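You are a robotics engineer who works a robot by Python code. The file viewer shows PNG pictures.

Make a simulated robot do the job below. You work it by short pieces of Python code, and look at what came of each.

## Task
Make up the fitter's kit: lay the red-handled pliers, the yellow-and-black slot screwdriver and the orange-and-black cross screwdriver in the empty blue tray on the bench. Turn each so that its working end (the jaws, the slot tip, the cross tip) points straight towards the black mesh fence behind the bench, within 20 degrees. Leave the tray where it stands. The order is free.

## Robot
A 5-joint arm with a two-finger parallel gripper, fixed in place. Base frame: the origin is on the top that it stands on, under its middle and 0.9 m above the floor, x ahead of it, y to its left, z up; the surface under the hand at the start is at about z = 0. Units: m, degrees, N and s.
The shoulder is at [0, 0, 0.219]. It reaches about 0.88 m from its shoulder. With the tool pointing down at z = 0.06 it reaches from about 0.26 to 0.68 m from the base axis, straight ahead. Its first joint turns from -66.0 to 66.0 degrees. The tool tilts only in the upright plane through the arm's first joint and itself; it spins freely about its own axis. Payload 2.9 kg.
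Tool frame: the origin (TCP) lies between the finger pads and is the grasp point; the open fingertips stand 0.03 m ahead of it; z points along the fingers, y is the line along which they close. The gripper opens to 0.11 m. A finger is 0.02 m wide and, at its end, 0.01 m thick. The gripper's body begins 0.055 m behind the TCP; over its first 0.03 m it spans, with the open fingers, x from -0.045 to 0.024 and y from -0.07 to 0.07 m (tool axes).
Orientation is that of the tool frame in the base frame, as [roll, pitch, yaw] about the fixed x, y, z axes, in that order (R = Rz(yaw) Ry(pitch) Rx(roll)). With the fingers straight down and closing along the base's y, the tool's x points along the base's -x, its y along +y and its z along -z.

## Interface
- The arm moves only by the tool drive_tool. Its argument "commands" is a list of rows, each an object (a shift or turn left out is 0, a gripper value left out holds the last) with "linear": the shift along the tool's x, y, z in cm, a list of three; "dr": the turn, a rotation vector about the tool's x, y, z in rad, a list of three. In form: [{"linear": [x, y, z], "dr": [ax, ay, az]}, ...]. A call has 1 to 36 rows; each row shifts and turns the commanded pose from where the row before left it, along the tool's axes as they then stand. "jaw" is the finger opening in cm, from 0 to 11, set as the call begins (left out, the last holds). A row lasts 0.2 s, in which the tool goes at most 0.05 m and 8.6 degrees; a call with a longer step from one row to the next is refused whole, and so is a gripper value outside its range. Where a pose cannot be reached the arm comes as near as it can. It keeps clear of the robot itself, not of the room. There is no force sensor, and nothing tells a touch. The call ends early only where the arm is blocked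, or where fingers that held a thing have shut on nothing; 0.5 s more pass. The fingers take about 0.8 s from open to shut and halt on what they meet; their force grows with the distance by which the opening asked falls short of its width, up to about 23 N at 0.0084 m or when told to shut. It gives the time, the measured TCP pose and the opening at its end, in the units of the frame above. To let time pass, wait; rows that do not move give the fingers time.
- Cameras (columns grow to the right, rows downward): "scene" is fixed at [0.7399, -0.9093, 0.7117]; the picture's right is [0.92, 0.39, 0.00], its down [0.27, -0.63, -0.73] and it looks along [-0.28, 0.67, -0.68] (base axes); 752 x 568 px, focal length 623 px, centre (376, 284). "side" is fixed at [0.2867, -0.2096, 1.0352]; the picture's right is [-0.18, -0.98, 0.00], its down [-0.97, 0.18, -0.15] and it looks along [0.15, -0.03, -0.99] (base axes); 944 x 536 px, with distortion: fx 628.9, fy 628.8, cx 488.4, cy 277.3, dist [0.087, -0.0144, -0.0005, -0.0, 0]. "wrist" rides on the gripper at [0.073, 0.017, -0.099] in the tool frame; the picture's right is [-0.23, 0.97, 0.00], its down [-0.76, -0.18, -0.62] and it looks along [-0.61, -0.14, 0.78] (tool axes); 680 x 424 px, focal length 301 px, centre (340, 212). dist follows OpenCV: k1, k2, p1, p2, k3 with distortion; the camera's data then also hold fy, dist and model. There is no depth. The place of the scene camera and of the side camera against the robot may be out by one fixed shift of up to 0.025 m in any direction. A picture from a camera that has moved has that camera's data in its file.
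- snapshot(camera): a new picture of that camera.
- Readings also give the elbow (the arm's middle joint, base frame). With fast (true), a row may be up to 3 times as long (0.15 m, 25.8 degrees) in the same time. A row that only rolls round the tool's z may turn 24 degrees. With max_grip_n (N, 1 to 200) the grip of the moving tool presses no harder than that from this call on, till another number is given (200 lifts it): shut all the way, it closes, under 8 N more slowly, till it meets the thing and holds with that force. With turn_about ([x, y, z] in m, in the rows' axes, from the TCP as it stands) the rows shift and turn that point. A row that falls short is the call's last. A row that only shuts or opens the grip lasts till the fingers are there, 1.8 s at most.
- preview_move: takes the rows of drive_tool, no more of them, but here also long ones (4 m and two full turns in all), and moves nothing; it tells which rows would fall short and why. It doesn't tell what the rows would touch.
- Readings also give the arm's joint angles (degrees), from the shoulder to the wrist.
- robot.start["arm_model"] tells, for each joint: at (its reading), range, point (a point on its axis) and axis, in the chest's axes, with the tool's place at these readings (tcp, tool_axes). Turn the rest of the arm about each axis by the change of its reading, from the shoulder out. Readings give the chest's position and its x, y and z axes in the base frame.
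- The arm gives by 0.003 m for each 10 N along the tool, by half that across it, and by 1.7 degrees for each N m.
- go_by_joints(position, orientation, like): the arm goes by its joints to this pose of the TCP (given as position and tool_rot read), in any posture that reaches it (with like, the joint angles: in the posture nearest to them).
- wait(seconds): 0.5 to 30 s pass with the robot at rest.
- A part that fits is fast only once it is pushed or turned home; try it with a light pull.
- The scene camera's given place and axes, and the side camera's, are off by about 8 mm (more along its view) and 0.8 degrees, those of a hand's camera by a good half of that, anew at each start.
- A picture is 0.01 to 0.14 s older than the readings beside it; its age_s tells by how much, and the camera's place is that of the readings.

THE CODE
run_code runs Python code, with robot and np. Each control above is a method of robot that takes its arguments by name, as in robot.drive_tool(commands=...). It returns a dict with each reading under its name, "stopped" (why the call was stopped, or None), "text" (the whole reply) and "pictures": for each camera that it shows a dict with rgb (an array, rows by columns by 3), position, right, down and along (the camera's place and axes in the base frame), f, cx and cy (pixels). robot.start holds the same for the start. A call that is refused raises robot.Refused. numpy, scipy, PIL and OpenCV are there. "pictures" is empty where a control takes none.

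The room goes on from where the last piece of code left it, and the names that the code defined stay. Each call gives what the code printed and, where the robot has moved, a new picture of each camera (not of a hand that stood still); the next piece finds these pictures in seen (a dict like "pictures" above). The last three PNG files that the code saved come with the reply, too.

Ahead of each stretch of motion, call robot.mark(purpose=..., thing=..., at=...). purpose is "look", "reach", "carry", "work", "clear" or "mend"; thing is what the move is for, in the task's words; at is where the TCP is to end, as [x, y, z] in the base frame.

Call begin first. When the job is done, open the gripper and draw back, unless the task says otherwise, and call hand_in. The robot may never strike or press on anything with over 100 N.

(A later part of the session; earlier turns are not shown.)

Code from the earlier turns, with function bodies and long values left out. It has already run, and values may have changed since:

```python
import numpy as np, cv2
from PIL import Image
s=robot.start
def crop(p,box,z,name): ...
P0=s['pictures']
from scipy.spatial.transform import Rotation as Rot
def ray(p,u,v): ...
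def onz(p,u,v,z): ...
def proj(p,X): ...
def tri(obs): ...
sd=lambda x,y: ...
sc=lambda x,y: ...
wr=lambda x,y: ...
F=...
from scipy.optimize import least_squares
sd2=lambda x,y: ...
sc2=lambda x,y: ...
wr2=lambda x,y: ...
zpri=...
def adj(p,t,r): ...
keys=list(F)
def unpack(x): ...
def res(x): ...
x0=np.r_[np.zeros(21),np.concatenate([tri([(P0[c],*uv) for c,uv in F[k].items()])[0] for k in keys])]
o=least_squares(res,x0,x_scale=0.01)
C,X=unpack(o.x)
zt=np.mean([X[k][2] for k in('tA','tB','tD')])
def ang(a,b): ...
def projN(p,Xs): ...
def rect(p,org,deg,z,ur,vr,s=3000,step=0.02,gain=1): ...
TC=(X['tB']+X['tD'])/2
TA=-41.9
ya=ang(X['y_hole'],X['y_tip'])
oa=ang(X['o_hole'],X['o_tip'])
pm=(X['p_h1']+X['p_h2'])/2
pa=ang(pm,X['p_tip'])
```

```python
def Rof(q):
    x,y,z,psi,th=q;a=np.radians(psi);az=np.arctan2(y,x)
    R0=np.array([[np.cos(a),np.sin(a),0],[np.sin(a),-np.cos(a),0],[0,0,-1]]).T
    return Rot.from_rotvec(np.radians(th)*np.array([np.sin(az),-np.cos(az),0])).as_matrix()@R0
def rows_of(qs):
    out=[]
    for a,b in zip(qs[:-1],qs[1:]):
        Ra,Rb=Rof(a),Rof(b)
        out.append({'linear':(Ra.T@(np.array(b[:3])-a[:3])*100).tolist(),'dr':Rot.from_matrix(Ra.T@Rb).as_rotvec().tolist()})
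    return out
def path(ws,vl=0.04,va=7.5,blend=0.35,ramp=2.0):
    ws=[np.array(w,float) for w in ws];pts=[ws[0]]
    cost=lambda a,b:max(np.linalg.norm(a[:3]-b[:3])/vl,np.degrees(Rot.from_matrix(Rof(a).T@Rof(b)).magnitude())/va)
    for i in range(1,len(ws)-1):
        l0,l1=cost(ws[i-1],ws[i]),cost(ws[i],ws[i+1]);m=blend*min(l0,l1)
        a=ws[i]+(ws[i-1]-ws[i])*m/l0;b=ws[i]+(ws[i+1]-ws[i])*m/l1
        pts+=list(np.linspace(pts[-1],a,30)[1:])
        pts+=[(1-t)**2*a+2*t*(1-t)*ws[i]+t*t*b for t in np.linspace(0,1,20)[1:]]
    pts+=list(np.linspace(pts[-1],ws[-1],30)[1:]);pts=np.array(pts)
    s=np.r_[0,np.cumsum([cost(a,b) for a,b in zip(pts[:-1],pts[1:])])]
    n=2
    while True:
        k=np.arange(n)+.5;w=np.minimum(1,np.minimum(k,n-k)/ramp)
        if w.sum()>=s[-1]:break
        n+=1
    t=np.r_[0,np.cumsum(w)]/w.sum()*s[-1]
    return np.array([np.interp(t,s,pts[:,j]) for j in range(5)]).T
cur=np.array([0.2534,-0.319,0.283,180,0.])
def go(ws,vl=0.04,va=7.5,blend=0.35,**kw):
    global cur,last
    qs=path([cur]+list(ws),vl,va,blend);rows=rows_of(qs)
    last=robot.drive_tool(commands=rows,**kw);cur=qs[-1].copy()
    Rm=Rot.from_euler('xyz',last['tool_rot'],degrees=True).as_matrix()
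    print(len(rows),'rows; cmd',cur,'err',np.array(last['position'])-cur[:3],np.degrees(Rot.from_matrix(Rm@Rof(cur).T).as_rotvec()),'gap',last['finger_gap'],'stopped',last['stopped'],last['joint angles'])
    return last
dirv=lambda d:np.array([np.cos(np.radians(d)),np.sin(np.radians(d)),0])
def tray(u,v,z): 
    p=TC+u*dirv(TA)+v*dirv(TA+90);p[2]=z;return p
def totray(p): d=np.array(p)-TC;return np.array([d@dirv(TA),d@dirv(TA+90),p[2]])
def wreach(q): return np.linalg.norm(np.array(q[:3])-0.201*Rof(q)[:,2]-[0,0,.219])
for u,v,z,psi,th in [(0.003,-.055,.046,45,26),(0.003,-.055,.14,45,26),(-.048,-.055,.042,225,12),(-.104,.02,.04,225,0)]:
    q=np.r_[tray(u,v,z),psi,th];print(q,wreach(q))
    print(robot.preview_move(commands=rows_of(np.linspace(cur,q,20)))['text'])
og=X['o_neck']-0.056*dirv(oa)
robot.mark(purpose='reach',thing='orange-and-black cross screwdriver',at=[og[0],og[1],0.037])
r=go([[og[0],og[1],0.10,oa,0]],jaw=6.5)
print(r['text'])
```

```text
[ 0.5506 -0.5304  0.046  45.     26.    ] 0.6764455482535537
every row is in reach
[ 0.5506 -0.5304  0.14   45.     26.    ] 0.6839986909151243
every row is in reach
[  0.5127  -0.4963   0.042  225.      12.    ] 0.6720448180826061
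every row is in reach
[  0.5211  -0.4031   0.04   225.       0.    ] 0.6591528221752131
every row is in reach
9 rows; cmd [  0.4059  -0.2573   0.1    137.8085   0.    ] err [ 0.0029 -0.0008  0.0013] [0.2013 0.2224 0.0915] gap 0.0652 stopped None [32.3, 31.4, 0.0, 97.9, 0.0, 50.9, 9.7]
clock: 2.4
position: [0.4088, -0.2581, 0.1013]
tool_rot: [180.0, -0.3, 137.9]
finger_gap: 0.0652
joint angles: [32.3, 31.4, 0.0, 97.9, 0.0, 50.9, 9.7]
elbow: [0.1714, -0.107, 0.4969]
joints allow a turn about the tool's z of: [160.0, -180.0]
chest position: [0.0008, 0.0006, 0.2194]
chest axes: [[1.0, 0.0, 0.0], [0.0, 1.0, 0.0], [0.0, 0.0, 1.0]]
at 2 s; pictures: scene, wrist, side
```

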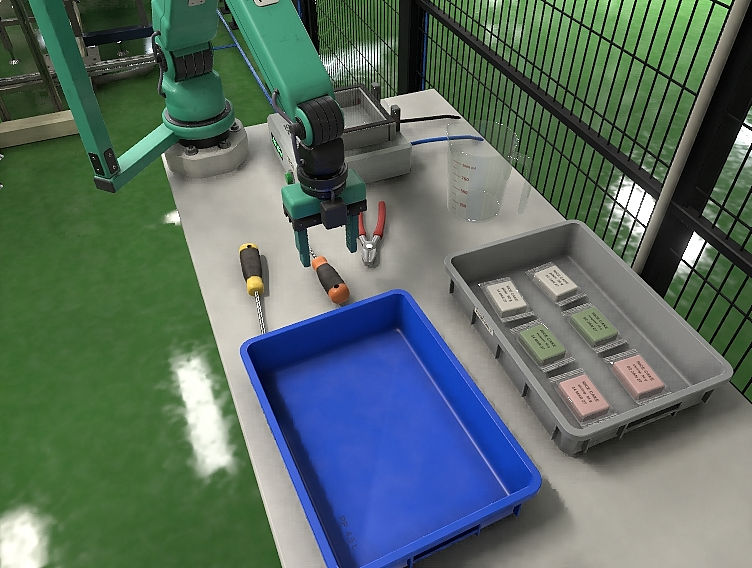

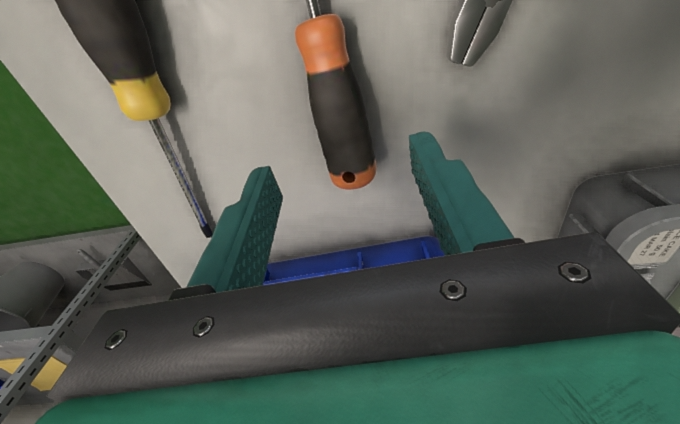

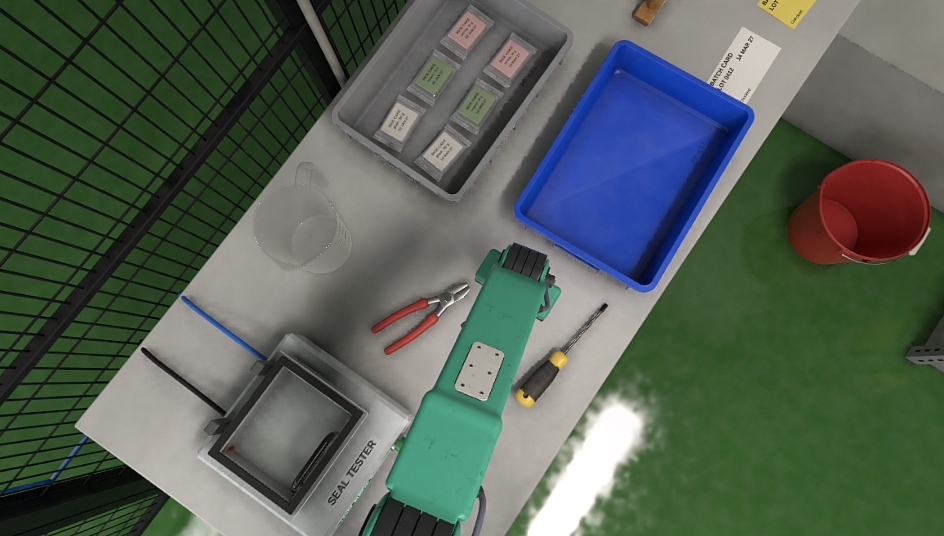

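```python
P1=dict(seen);r1=r
AM=s['arm_model']
def fk(j):
    R=np.eye(3);t=np.zeros(3)
    for i in range(7):
        ax=np.array(AM['axis'][i])
        if not ax.any():continue
        Ri=Rot.from_rotvec(ax/np.linalg.norm(ax)*np.radians(j[i]-AM['at'][i])).as_matrix();p=np.array(AM['point'][i])
        t=t+R@(p-Ri@p);R=R@Ri
    return R@AM['tcp']+t+[0,0,.219],R@np.array(AM['tool_axes']).T
print(fk(r['joint angles'])[0])
def meas(r): return np.array(r['position']),Rot.from_euler('xyz',r['tool_rot'],degrees=True).as_matrix()
for rr,PP in((s,P0),(r1,P1)):
    p,R=meas(rr);w=PP['wrist'];print(R.T@(w['position']-p),R.T@w['right'],R.T@w['along'])
    p,R=fk(rr['joint angles']);print(' fk',R.T@(w['position']-p),R.T@w['right'],R.T@w['along'])
sn=robot.snapshot(camera='wrist');print(sn['text'],sn['pictures']['wrist']['position'],P1['wrist']['position'])
crop(P1['wrist'],(90,0,530,300),3,'a.png')
crop(P1['scene'],(270,170,400,310),8,'b.png')
for k in ['o_hole','o_neck','y_neck','y_tip','p_tip']: print(k,(proj(P1['wrist'],X[k])-[90,0])*3)
```

```text
[ 0.4082 -0.258   0.1002]
[ 0.0714  0.0168 -0.0975] [-0.2246  0.9744  0.0006] [-0.6075 -0.1404  0.7818]
 fk [ 0.0729  0.0174 -0.0986] [-0.228   0.9736  0.0005] [-0.607  -0.1425  0.7819]
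[ 0.073   0.0178 -0.0963] [-0.2244  0.9745  0.0006] [-0.6083 -0.1406  0.7811]
 fk [ 0.0722  0.0182 -0.0975] [-0.2261  0.9741  0.0005] [-0.6066 -0.1412  0.7824]
taken [ 0.367  -0.1963  0.198 ] [ 0.367  -0.1963  0.198 ]
o_hole [769.9206 535.06  ]
o_neck [661.4232  53.7513]
y_neck [178.4968 358.179 ]
y_tip [360.6862 704.6874]
p_tip [1110.0231  203.915 ]
at 2 s; pictures: a.png, b.png
```

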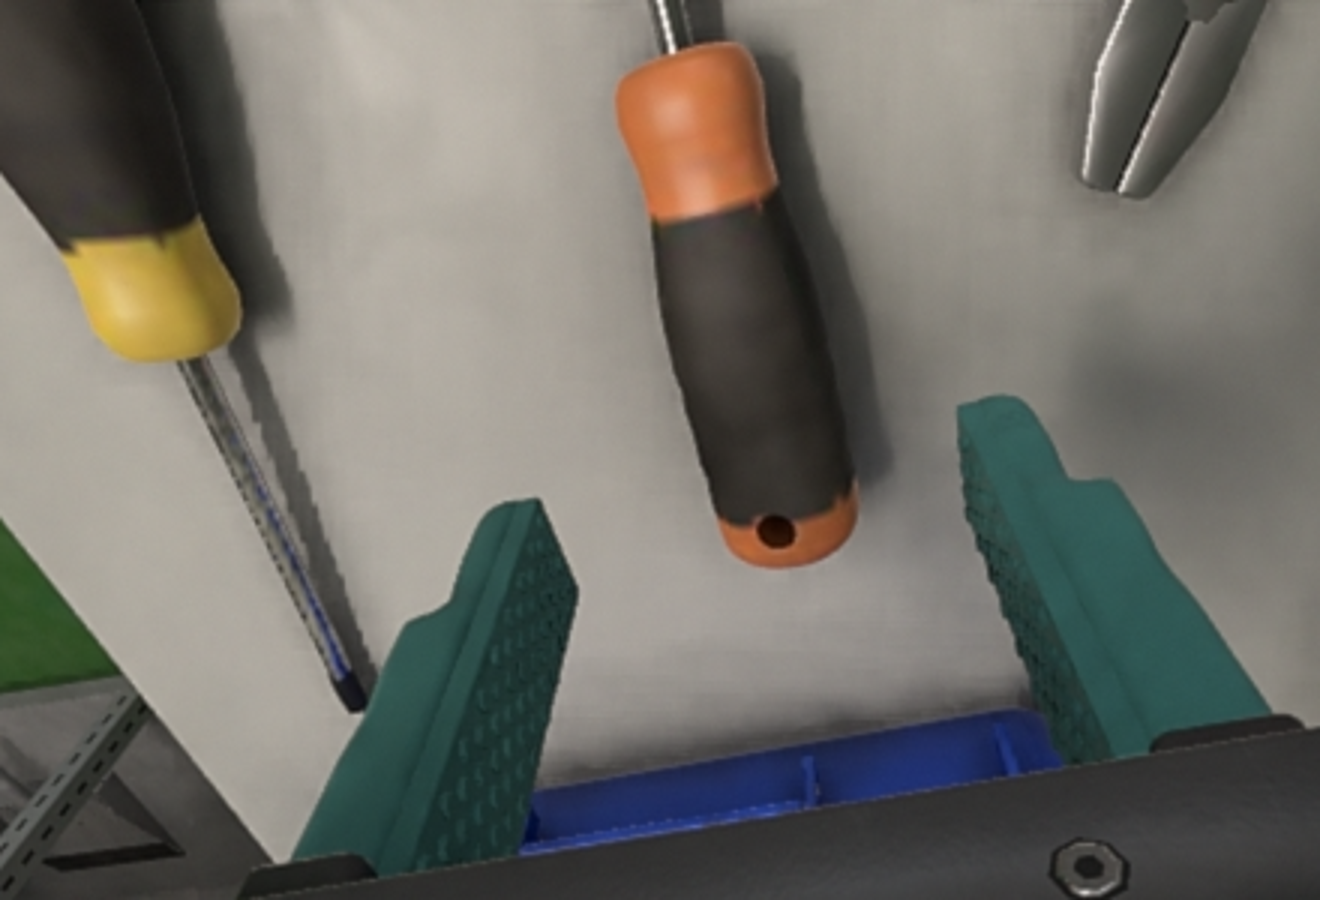

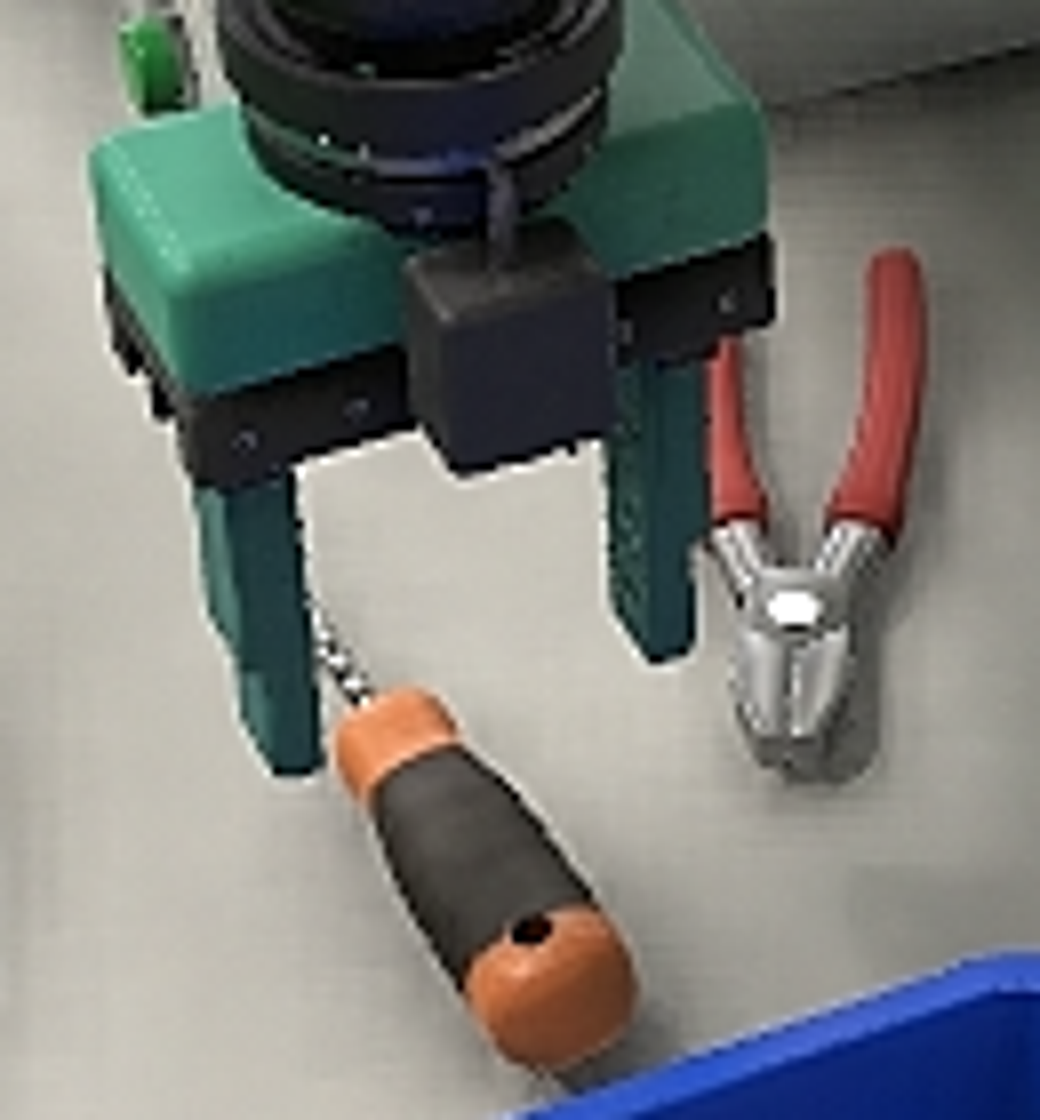

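```python
w1=lambda x,y:(90+x/3,y/3); s1=lambda x,y:(270+x/8,170+y/8)
for k in F:
    if 'wrist' in F[k]: F[k]['w0']=F[k].pop('wrist')
F['o_hole']['w1']=w1(776,531);F['o_neck']['w1']=w1(677,54);F['y_tip']['w1']=w1(358,711);F['p_tip']['w1']=w1(1117,190)
W={'w0':(P0['wrist'],s),'w1':(P1['wrist'],r1)}
def toolpose(rr):
    p,R=meas(rr);p2,R2=fk(rr['joint angles']);return (p+p2)/2,Rot.from_matrix([R,R2]).mean().as_matrix()
Rm_=np.array([[-0.2260,0.9741,0.0005],[0,0,0],[-0.6073,-0.1412,0.7818]]);Rm_[1]=np.cross(Rm_[2],Rm_[0]);Rm_=Rot.from_matrix(Rm_.T).as_matrix();tm_=np.array([.0727,.0173,-.0983])
def wcam(p,R,m):
    Rc=R@Rot.from_rotvec(m[3:]).as_matrix()@Rm_
    return dict(position=p+R@(tm_+m[:3]),right=Rc[:,0],down=Rc[:,1],along=Rc[:,2],f=301.,cx=340.,cy=212.)
# (view, camera, sx, sy, pixel)
FG=[('w0','w',1,-1,wr2(182,76)),('w0','w',-1,-1,wr2(264,218)),('w0','w',1,1,wr(719,460)),('w0','w',-1,1,wr(718,608)),
('w1','w',1,-1,w1(538,499)),('w1','w',-1,-1,w1(578,592)),('w1','w',1,1,w1(958,407)),
('w1','scene',-1,-1,s1(322,768)),('w1','scene',-1,1,s1(645,662)),('w1','scene',1,1,s1(612,605))]
def BA():
    global C,X,MW,TP
    keys=list(F);vs=list(W);n0=22+6*len(vs)
    def unpack(x):
        sh=x[:3];C={'scene':adj(P0['scene'],sh+x[3:6],x[6:9]),'side':adj(P0['side'],sh+x[9:12],x[12:15])};T={}
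        for i,v in enumerate(vs):
            p,R=tp[v];e=x[22+6*i:28+6*i];T[v]=(p+e[:3],Rot.from_rotvec(e[3:]).as_matrix()@R)
            C[v]=wcam(*T[v],x[15:21]);C[v]['rgb']=W[v][0]['rgb']
        return C,dict(zip(keys,x[n0:].reshape(-1,3))),T
    tp={v:toolpose(W[v][1]) for v in vs}
    def res(x,show=False):
        C,X,T=unpack(x);r=[]
        for k in keys:
            for c,uv in F[k].items():
                e=projN(C[c],X[k][None])[0]-uv;r+=list(e/(0.7 if c[0]=='s' else 1.0))
                if show and np.abs(e).max()>1.2:print('  res',k,c,e)
            if k in zpri: r.append((X[k][2]-zpri[k][0])/zpri[k][1])
        for v,c,sx,sy,uv in FG:
            p,R=T[v];Pt=p+R@[sx*.01,sy*W[v][1]['finger_gap']/2,.03+x[21]]
            e=projN(C[v if c=='w' else c],Pt[None])[0]-uv;r+=list(e/(1.5 if c=='w' else 1))
            if show:print('  fg',v,c,e)
        a=np.radians(0.6)
        r+=list(x[:3]/0.013)+list(x[3:6]/0.007)+list(x[6:9]/a)+list(x[9:12]/0.007)+list(x[12:15]/a)+list(x[15:18]/0.0035)+list(x[18:21]/(a*.55))+[x[21]/.0007]
        for i in range(len(vs)): e=x[22+6*i:28+6*i];r+=list(e[:3]/.0008)+list(e[3:]/.002)
        return np.array(r)
    x0=np.r_[np.zeros(n0),np.concatenate([X[k] for k in keys])]
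    o=least_squares(res,x0,x_scale=0.01,loss='soft_l1');print(o.cost,o.x[:21].reshape(-1,3),o.x[21],o.x[22:n0].reshape(-1,6));res(o.x,True)
    C,X,TP=unpack(o.x);MW=o.x[15:21]
    for k in keys:print(k,X[k])
zpri.update({'y_tip':(0.001,0.002),'o_tip':(0.002,0.004),'y_neck':(0.012,0.003),'o_neck':(0.012,0.003)});zpri.pop('y_hole');zpri.pop('o_hole')
BA()
TC=(X['tB']+X['tD'])/2;print(TC,ang(X['tA'],X['tD']),ang(X['tB'],X['tA']))
ya=ang(X['y_hole'],X['y_tip']);oa=ang(X['o_hole'],X['o_tip']);print(ya,oa,X['o_neck']-0.056*dirv(oa),TP['w1'][0])
```

```text
17.418798016621736 [[ 0.0111  0.0152  0.0002]
 [ 0.002   0.0066 -0.0007]
 [-0.025  -0.0061 -0.0045]
 [ 0.0005 -0.002   0.0008]
 [-0.0007  0.0014  0.0046]
 [-0.0004 -0.0022  0.0025]
 [-0.0082  0.0001  0.0006]] 0.00020611664869241904 [[-0.     -0.      0.0001  0.0004 -0.0002 -0.0004]
 [-0.     -0.     -0.0005  0.0004 -0.      0.0001]]
  res tB side [1.6054 0.1218]
  fg w0 w [-0.327  -0.6971]
  fg w0 w [0.6511 2.7859]
  fg w0 w [-0.0883 -0.8091]
  fg w0 w [-0.4629  1.6581]
  fg w1 w [ 0.4755 -1.2505]
  fg w1 w [1.4356 0.9957]
  fg w1 w [-1.5815 -0.295 ]
  fg w1 scene [ 0.7807 -0.8375]
  fg w1 scene [-0.0825  0.0022]
  fg w1 scene [-1.0893 -0.6046]
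y_hole [ 0.2556 -0.2494  0.0302]
y_tip [ 0.3755 -0.4089  0.0036]
y_neck [ 0.3093 -0.3238  0.0123]
o_hole [ 0.4296 -0.2791  0.0296]
o_tip [ 0.2892 -0.1518  0.0043]
o_neck [ 0.3654 -0.2193  0.0144]
p_h1 [ 0.4012 -0.024   0.0061]
p_h2 [ 0.363  -0.0392  0.0059]
p_tip [ 0.4462 -0.1907  0.0099]
tA [ 0.5405 -0.2926  0.0675]
tB [ 0.3888 -0.4631  0.0695]
tD [ 0.7796 -0.5084  0.0698]
PP [ 0.5874 -0.6026  0.0038]
L [ 0.6139 -0.6278  0.0023]
[ 0.5842 -0.4858  0.0696] -42.06409340235682 48.36345806421894
-53.0527810376295 137.7867347921025 [ 0.4069 -0.257   0.0144] [ 0.4085 -0.2581  0.1003]
at 2 s; pictures: none, as the robot has not moved
```

```python
def sync():
    cur[:3]=toolpose(last)[0]
sync()
og=X['o_neck']-0.057*dirv(oa)
go([[og[0],og[1],0.035,oa,0]],vl=0.025)
Z=[{'linear':[0,0,0],'dr':[0,0,0]}]
last=robot.drive_tool(commands=Z,jaw=0);print(last['text'],toolpose(last)[0])
```

```text
5 rows; cmd [  0.4077  -0.2576   0.035  137.7867   0.    ] err [-0.0034  0.0013 -0.0011] [0.2013 0.2224 0.1133] gap 0.0652 stopped None [32.5, 37.9, 0.0, 100.3, 0.0, 42.0, 9.5]
clock: 4.3
position: [0.4044, -0.2564, 0.0337]
tool_rot: [180.0, -0.2, 137.8]
finger_gap: 0.0333
joint angles: [32.5, 37.9, 0.0, 100.3, 0.0, 42.0, 9.8]
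elbow: [0.1937, -0.1259, 0.4715]
joints allow a turn about the tool's z of: [160.0, -180.0]
chest position: [0.0008, 0.0006, 0.2194]
chest axes: [[1.0, 0.0, 0.0], [0.0, 1.0, 0.0], [0.0, 0.0, 1.0]] [ 0.4044 -0.257   0.034 ]
at 4 s; pictures: scene, wrist, side
```

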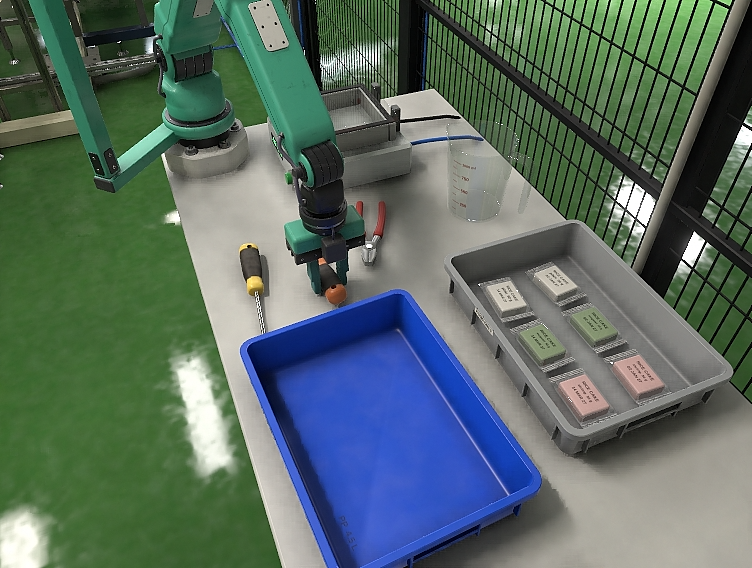

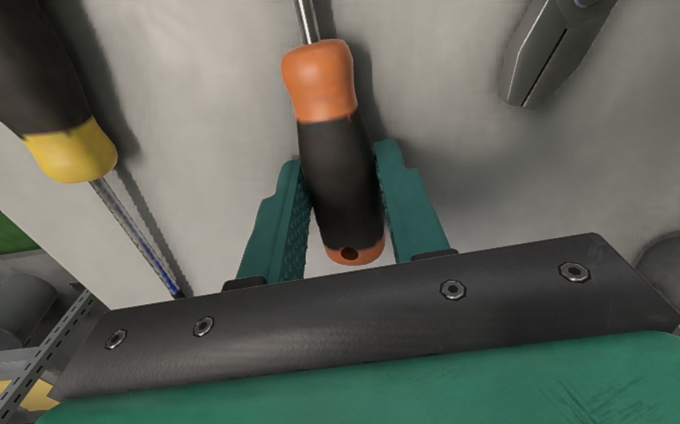

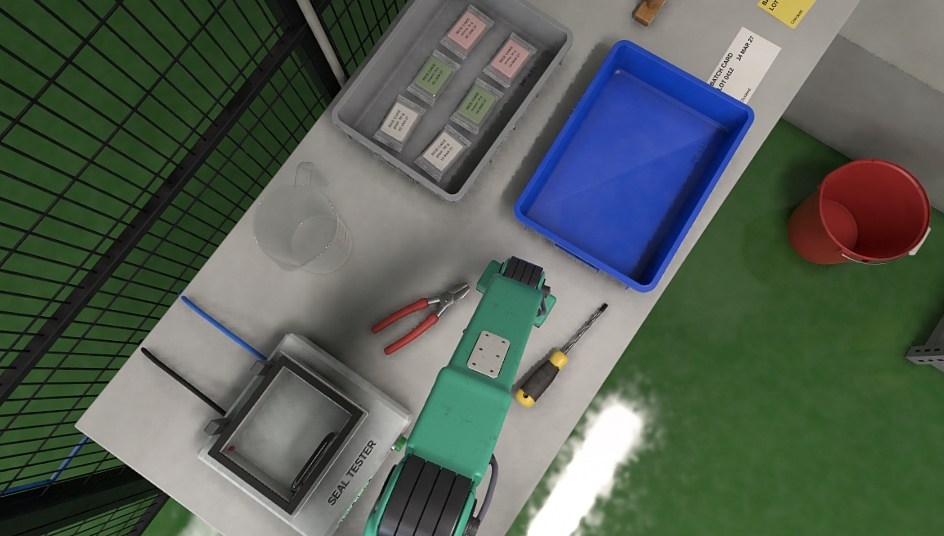

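```python
P2=dict(seen);r2=last
cur[:3]=[0.4051,-0.2568,0.0343]
def place_q(u,vc,zaxis,psi,th,xc,zt):
    # handle axis (tool z=zt) at tray u, height zaxis; tool's middle (tool x=xc) at tray v=vc
    q=np.r_[tray(u,0,zaxis),psi,th]
    for _ in range(6):
        R=Rof(q);h=totray(q[:3]+R@[0,0,zt]);m=totray(q[:3]+R@[xc,0,zt])
        q[:3]+=(u-h[0])*dirv(TA)+(vc-m[1])*dirv(TA+90)+[0,0,zaxis-h[2]]
    return q
qo=place_q(0.008,0,0.029,45,25,0.052,0.020);print(qo,wreach(qo))
R=Rof(qo)
for n,pt in dict(rear=[-.051,0,.016],tip=[.155,0,.031],f1=[0,.031,.03],f2=[0,-.031,.03],b1=[0,-.07,-.055]).items():print(n,totray(qo[:3]+R@pt))
qh=qo.copy();qh[:3]+=-0.012*dirv(TA);qh[2]=0.115;print(wreach(qh))
robot.mark(purpose='carry',thing='orange-and-black cross screwdriver',at=qo[:3].tolist())
up=cur.copy();up[2]=0.16
mid=qh.copy();mid[:3]+=-0.02*dirv(TA);mid[2]=0.16
qs=path([cur,up,mid,qh],blend=.45);print(len(qs),max(wreach(q) for q in qs))
go([up,mid,qh],blend=.45)
```

```text
[ 0.5494 -0.5239  0.0471 45.     25.    ] 0.6742956563511118
rear [ 0.0037 -0.1028  0.0321]
tip [0.0207 0.1027 0.0206]
f1 [ 0.0403 -0.0536  0.033 ]
f2 [-0.0158 -0.0505  0.0068]
b1 [-0.087  -0.0474  0.0674]
0.6668201563001807
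20 0.6668201563001807
19 rows; cmd [ 0.5405 -0.5159  0.115  45.     25.    ] err [-0.1166  0.217   0.0479] [-1.6234 25.6418 75.3657] gap 0.0001 stopped stopped in row 6: the held thing left the tool; the commanded pose is now the measured one [35.1, 29.7, 0.0, 89.0, 0.0, 57.5, 22.6]
at 6 s; pictures: scene, wrist, side
```

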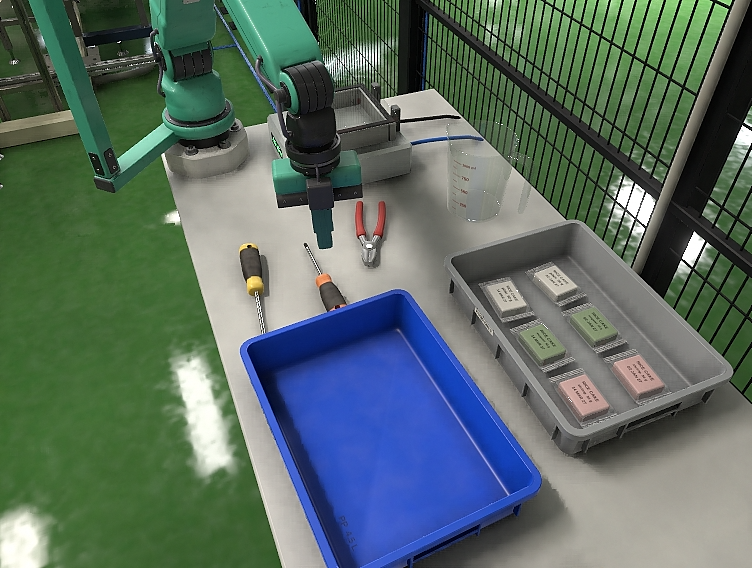

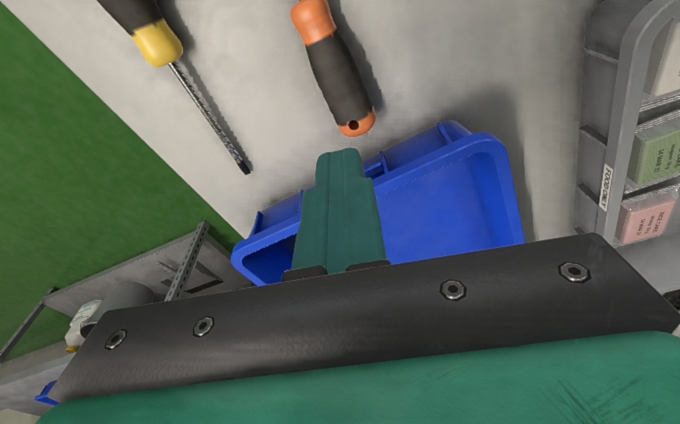

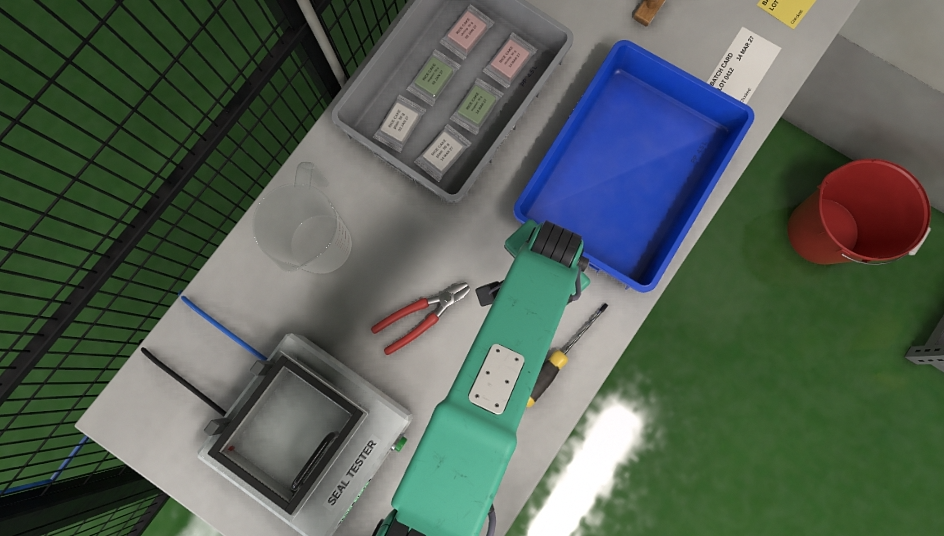

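```python
P3=dict(seen);r3=last;print(last['text'])
def cropg(p,box,z,name,g=0.6):
    a=(255*(p['rgb']/255.)**g).astype(np.uint8);crop({'rgb':a},box,z,name)
cropg(P2['wrist'],(220,0,470,300),4,'a.png')
cropg(P3['wrist'],(110,0,530,290),3,'b.png')
ims=[np.array(Image.fromarray((255*(PP['scene']['rgb']/255.)**.7).astype(np.uint8)).crop((285,220,365,320)).resize((480,600),Image.BICUBIC)) for PP in(P0,P2,P3)]
Image.fromarray(np.hstack(ims)).save('c.png')
```

```text
clock: 6.1
position: [0.4239, -0.2989, 0.1629]
tool_rot: [178.5, 3.6, 122.3]
finger_gap: 0.0001
joint angles: [35.1, 29.7, 0.0, 89.0, 0.0, 57.5, 22.6]
elbow: [0.1587, -0.1129, 0.5036]
joints allow a turn about the tool's z of: [150.0, -190.0]
chest position: [0.0008, 0.0006, 0.2194]
chest axes: [[1.0, 0.0, 0.0], [0.0, 1.0, 0.0], [0.0, 0.0, 1.0]]
stopped in row 6: the held thing left the tool; the commanded pose is now the measured one
at 6 s; pictures: a.png, b.png, c.png
```

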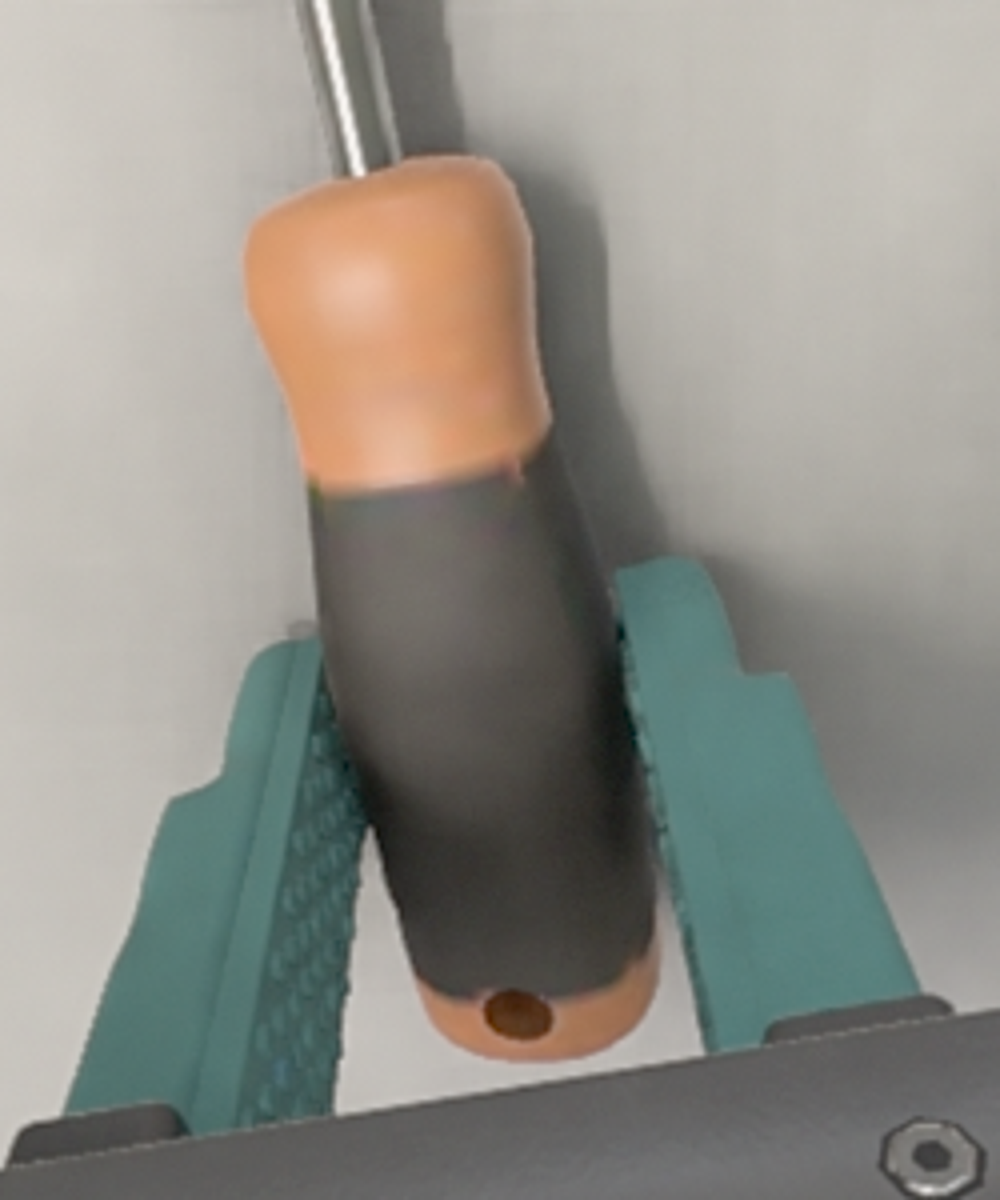

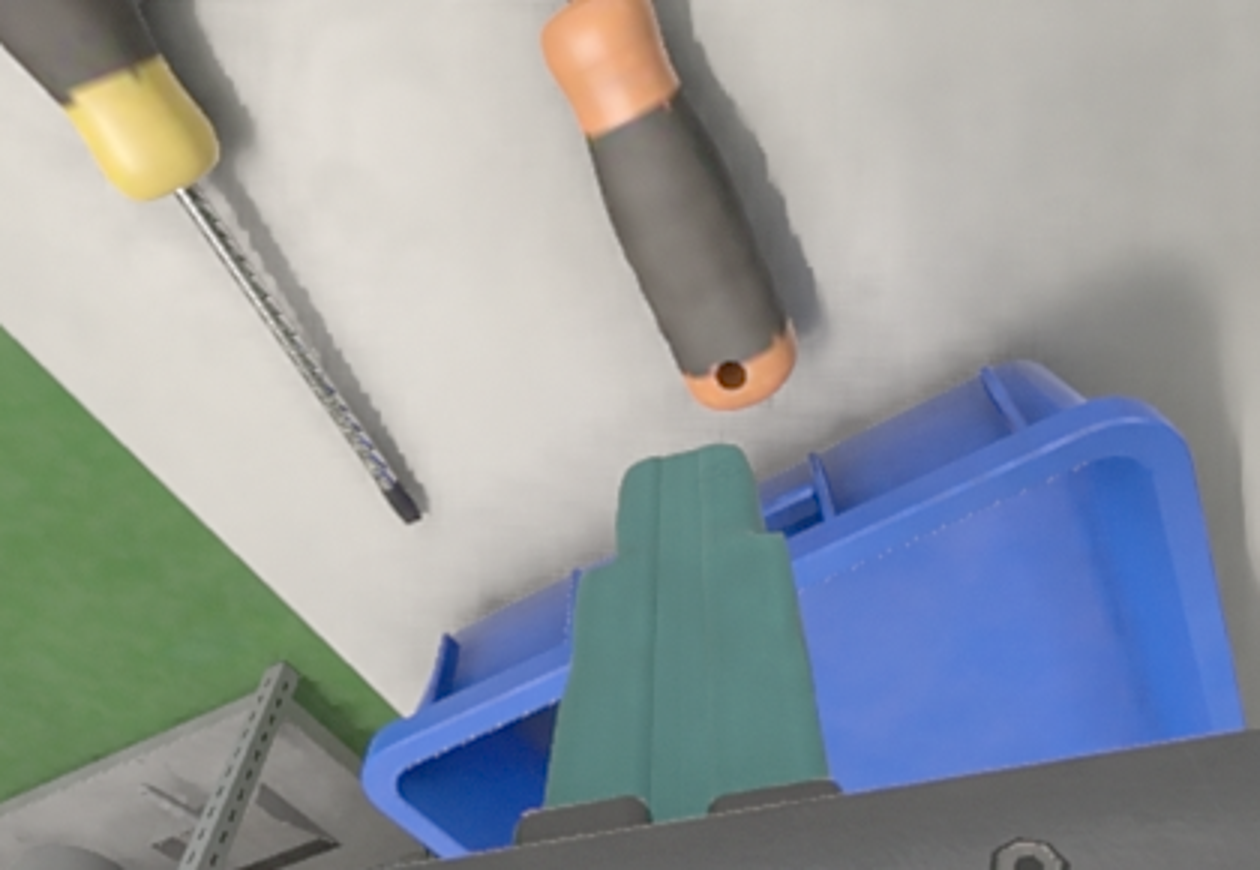

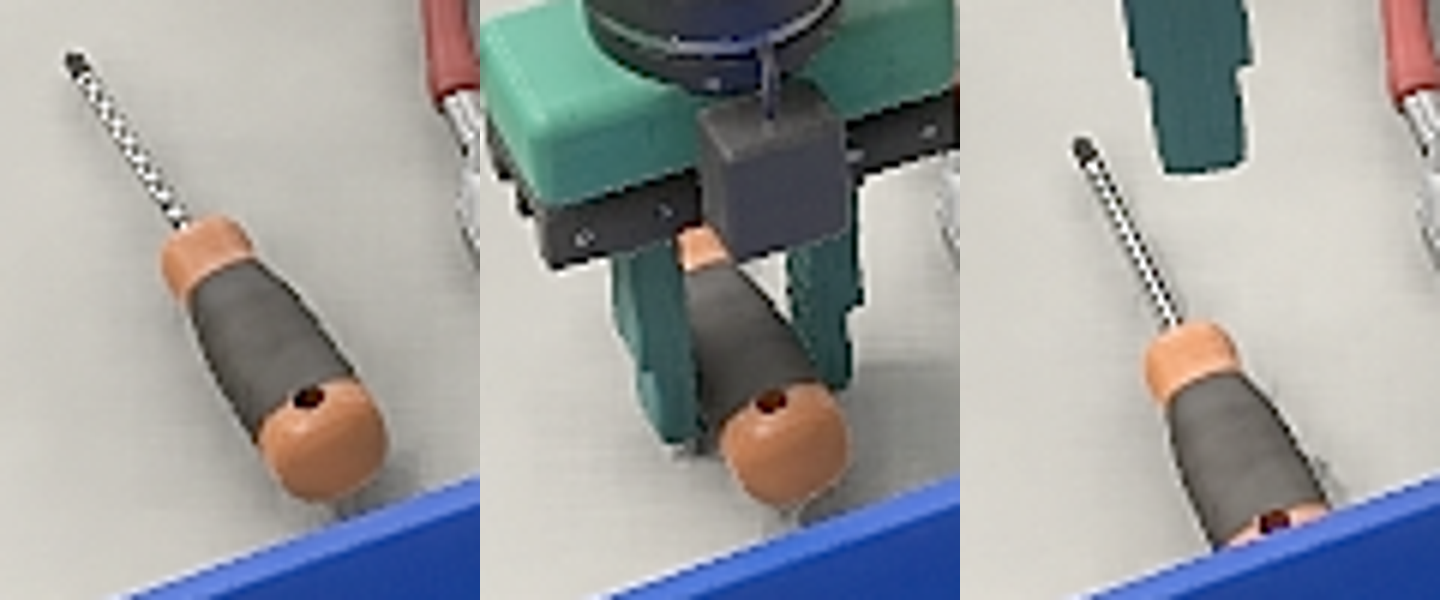

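```python
w2=lambda x,y:(220+x/4,y/4); w3=lambda x,y:(110+x/3,y/3); s3=lambda x,y:(285+(x%480)/6,220+y/6)
W['w2']=(P2['wrist'],r2);W['w3']=(P3['wrist'],r3)
F['y_tip']['w3']=w3(414,520);F['p_tip']['w2']=(521.5,106.5);F['tA']['w3']=w3(1143,463)
F['o2_hole']=dict(w2=w2(518,1015),scene=s3(771,401));F['o3_hole']=dict(w3=w3(731,375),scene=s3(1274,521))
X['o2_hole']=X['o_hole'].copy();X['o3_hole']=X['o_hole']+[.02,-.02,0]
FG+=[('w2','w',1,1,w2(616,571)),('w2','w',1,-1,w2(326,635))]
zsave=dict(zpri);zpri={}
BA()
p,R=TP['w2'];print('TCP',p,'hole in tool',R.T@(X['o2_hole']-p))
print('o3 tip',onz(C['scene'],*s3(1080,140),X['o_tip'][2]),'neck',onz(C['scene'],*s3(1176,335),X['o_neck'][2]))
print('o0 tip',onz(C['scene'],*s3(69,53),X['o_tip'][2]),'neck',onz(C['scene'],*s3(188,230),X['o_neck'][2]))
g=lambda im:(255*(im/255.)**.6).astype(np.uint8)
Image.fromarray(g(np.vstack([rect(C['w2'],p,137.8,z,(-.07,.08),(-.035,.035),s=8000,step=.01) for z in(0.004,0.015)]))).save('a.png')
```

```text
17.43089600336196 [[ 0.0105  0.0153  0.0023]
 [ 0.0019  0.0089  0.0004]
 [-0.0289 -0.0056 -0.0056]
 [ 0.0006 -0.0028  0.0003]
 [ 0.0001  0.0012  0.0038]
 [-0.0004 -0.0022  0.0022]
 [-0.0078  0.0002 -0.    ]] -7.182369566754674e-05 [[ 0.      0.0001  0.0001  0.0005 -0.0003 -0.0002]
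 [-0.0004  0.0001 -0.      0.0001  0.0002  0.0003]
 [ 0.0002 -0.0006  0.0002  0.     -0.0001 -0.0002]
 [ 0.0001  0.0002 -0.0003  0.0003 -0.      0.0001]]
  res tB side [1.2938 0.1905]
  fg w0 w [-0.1857 -0.8042]
  fg w0 w [0.757  2.6906]
  fg w0 w [ 0.0532 -0.75  ]
  fg w0 w [-0.3552  1.7122]
  fg w1 w [ 0.6196 -1.3272]
  fg w1 w [1.5442 0.9282]
  fg w1 w [-1.4368 -0.2736]
  fg w1 scene [ 0.7448 -0.551 ]
  fg w1 scene [-0.1419  0.1637]
  fg w1 scene [-1.1641 -0.4627]
  fg w2 w [-1.4968  0.2411]
  fg w2 w [ 0.6031 -0.6457]
y_hole [ 0.2553 -0.2494  0.0314]
y_tip [ 0.3749 -0.4082  0.0059]
y_neck [ 0.3089 -0.3236  0.0138]
o_hole [ 0.4291 -0.279   0.0306]
o_tip [ 0.289  -0.1518  0.0053]
o_neck [ 0.365  -0.2193  0.016 ]
p_h1 [ 0.4012 -0.0236  0.0058]
p_h2 [ 0.3629 -0.0388  0.0058]
p_tip [ 0.4457 -0.1904  0.0101]
tA [ 0.5407 -0.293   0.0699]
tB [ 0.3882 -0.4626  0.0711]
tD [ 0.7789 -0.5085  0.0717]
PP [ 0.5865 -0.6026  0.0062]
L [ 0.613  -0.6277  0.0036]
o2_hole [ 0.4253 -0.2812  0.0301]
o3_hole [ 0.4488 -0.3189  0.0313]
TCP [ 0.4046 -0.2576  0.0342] hole in tool [-0.0312 -0.0036  0.004 ]
o3 tip [ 0.3221 -0.1819  0.0053] neck [ 0.3891 -0.2539  0.016 ]
o0 tip [ 0.2902 -0.1528  0.0053] neck [ 0.3634 -0.2192  0.016 ]
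at 6 s; pictures: a.png
```

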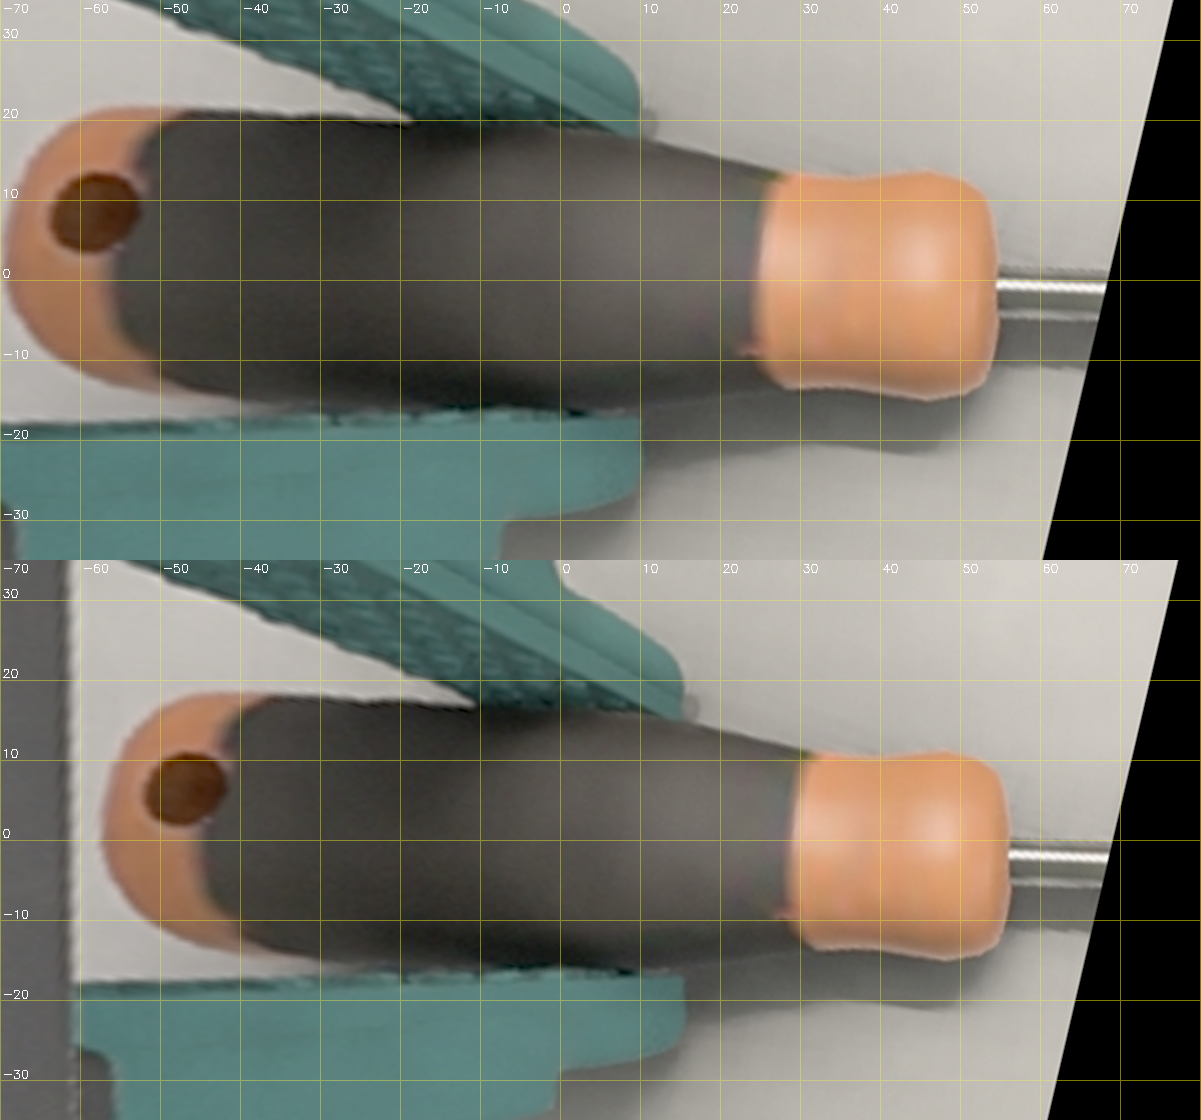

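```python
def q_from(p,R):
    az=np.arctan2(p[1],p[0]);th=np.degrees(np.arctan2(R[:,2]@[np.cos(az),np.sin(az),0],-R[2,2]))
    R0=Rot.from_rotvec(-np.radians(th)*np.array([np.sin(az),-np.cos(az),0])).as_matrix()@R
    return np.r_[p,np.degrees(np.arctan2(R0[1,0],R0[0,0]))%360,th]
cur=q_from(*toolpose(last));print(cur)
og=np.array([0.4049,-0.2702,0.0335])
robot.mark(purpose='mend',thing='orange-and-black cross screwdriver',at=og.tolist())
go([[og[0],og[1],0.09,132.8,0],[*og,132.8,0]],vl=0.025,jaw=6)
P4=None
p,R=toolpose(last);print(p)
w=wcam(p,R,MW);w['rgb']=robot.snapshot(camera='wrist')['pictures']['wrist']['rgb']
Image.fromarray(g(rect(w,p,132.8,0.015,(-.09,.07),(-.04,.04),s=8000,step=.01))).save('a.png')
```

```text
[  0.4244  -0.2987   0.1623 122.3249   3.8538]
8 rows; cmd [  0.4049  -0.2702   0.0335 132.8      0.    ] err [-0.0008  0.0002 -0.0001] [-0.  0.  0.] gap 0.0599 stopped None [33.8, 38.9, 0.0, 98.6, 0.0, 42.5, 13.4]
[ 0.4046 -0.2705  0.0334]
at 8 s; pictures: scene, wrist, side, a.png
```

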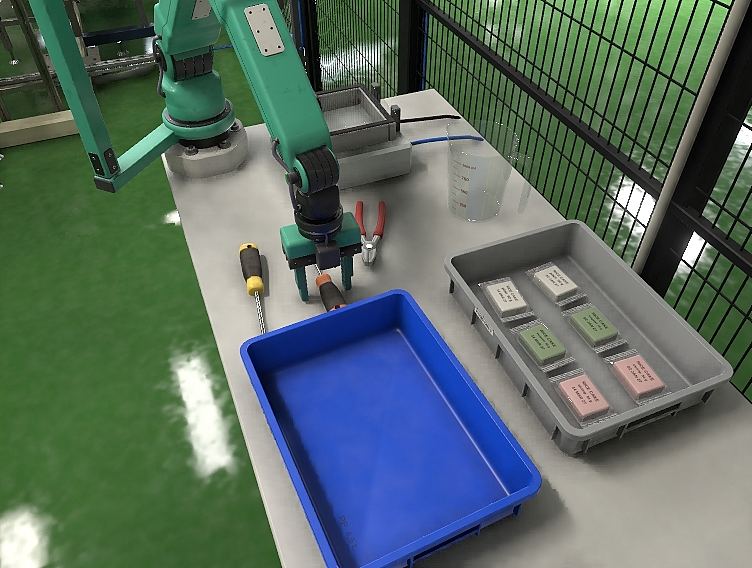

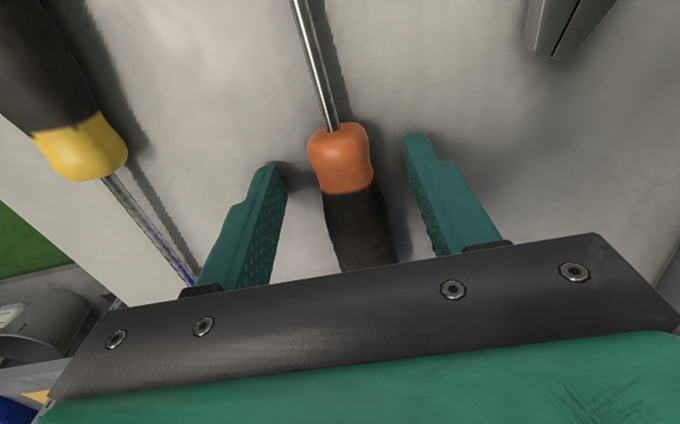

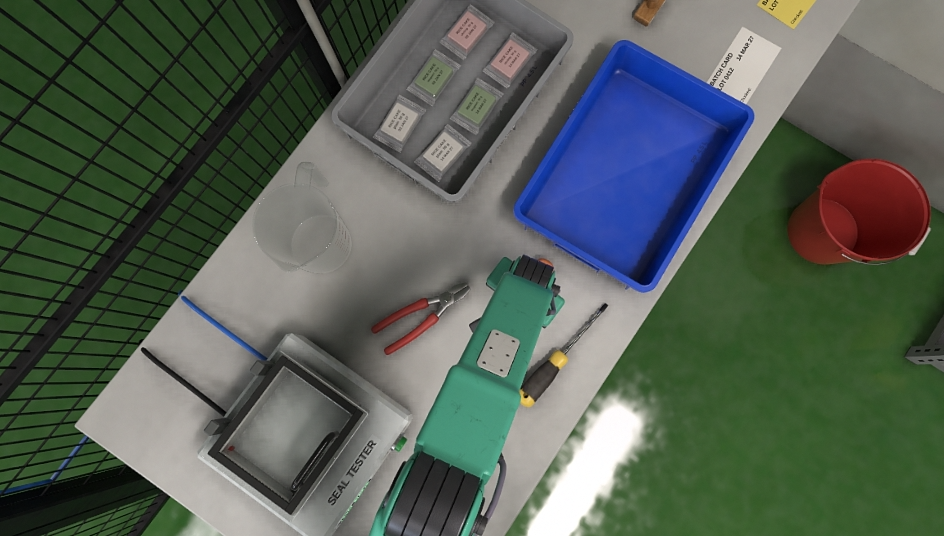

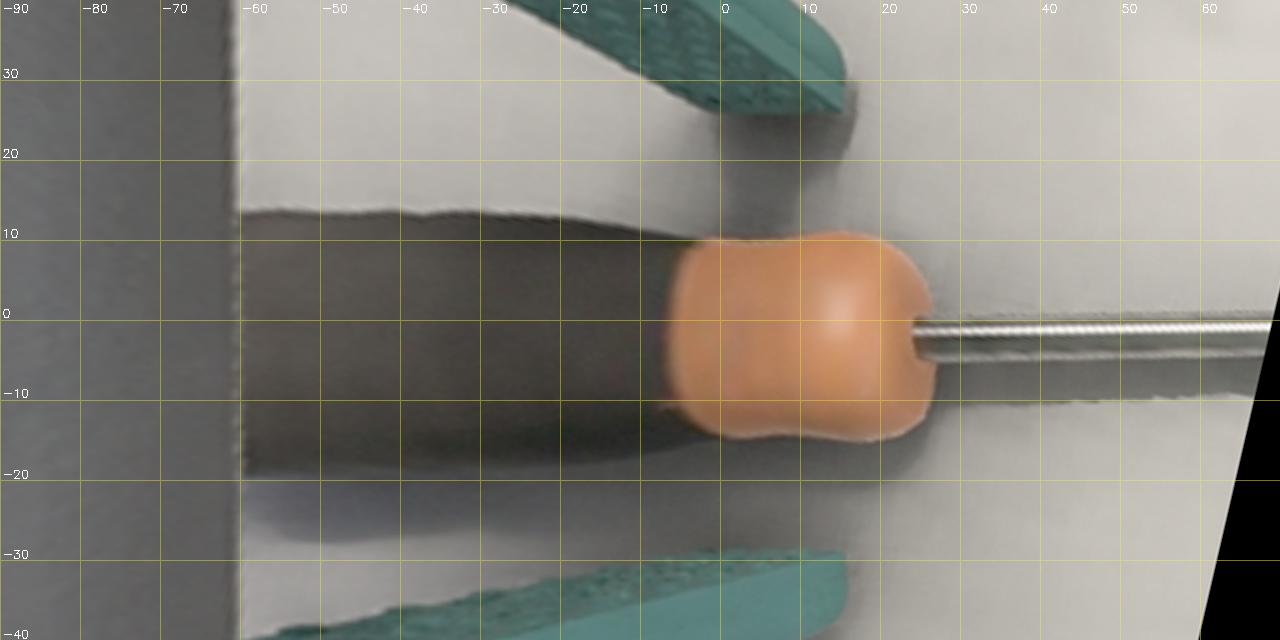

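```python
P4=dict(seen);r4=last
last=robot.drive_tool(commands=Z*3,jaw=0);print(last['clock'],last['finger_gap'],toolpose(last)[0]);r5=last
P5={c:robot.snapshot(camera=c)['pictures'][c] for c in('wrist','scene')}
up=cur.copy();up[2]+=0.035
go([up],vl=0.015)
P6={c:robot.snapshot(camera=c)['pictures'][c] for c in('wrist','scene')}
Image.fromarray(g(np.hstack([PP['wrist']['rgb'][:300,220:470] for PP in(P5,P6)]))).resize((1500,900),Image.BICUBIC).save('a.png')
```

```text
9.3 0.0281 [ 0.4046 -0.2704  0.0333]
5 rows; cmd [  0.4049  -0.2702   0.0685 132.8      0.    ] err [ 0.001   0.0017 -0.001 ] [-0.  0.  0.] gap 0.0281 stopped None [33.6, 35.1, 0.0, 98.2, 0.0, 46.6, 13.6]
at 11 s; pictures: scene, wrist, side, a.png
```

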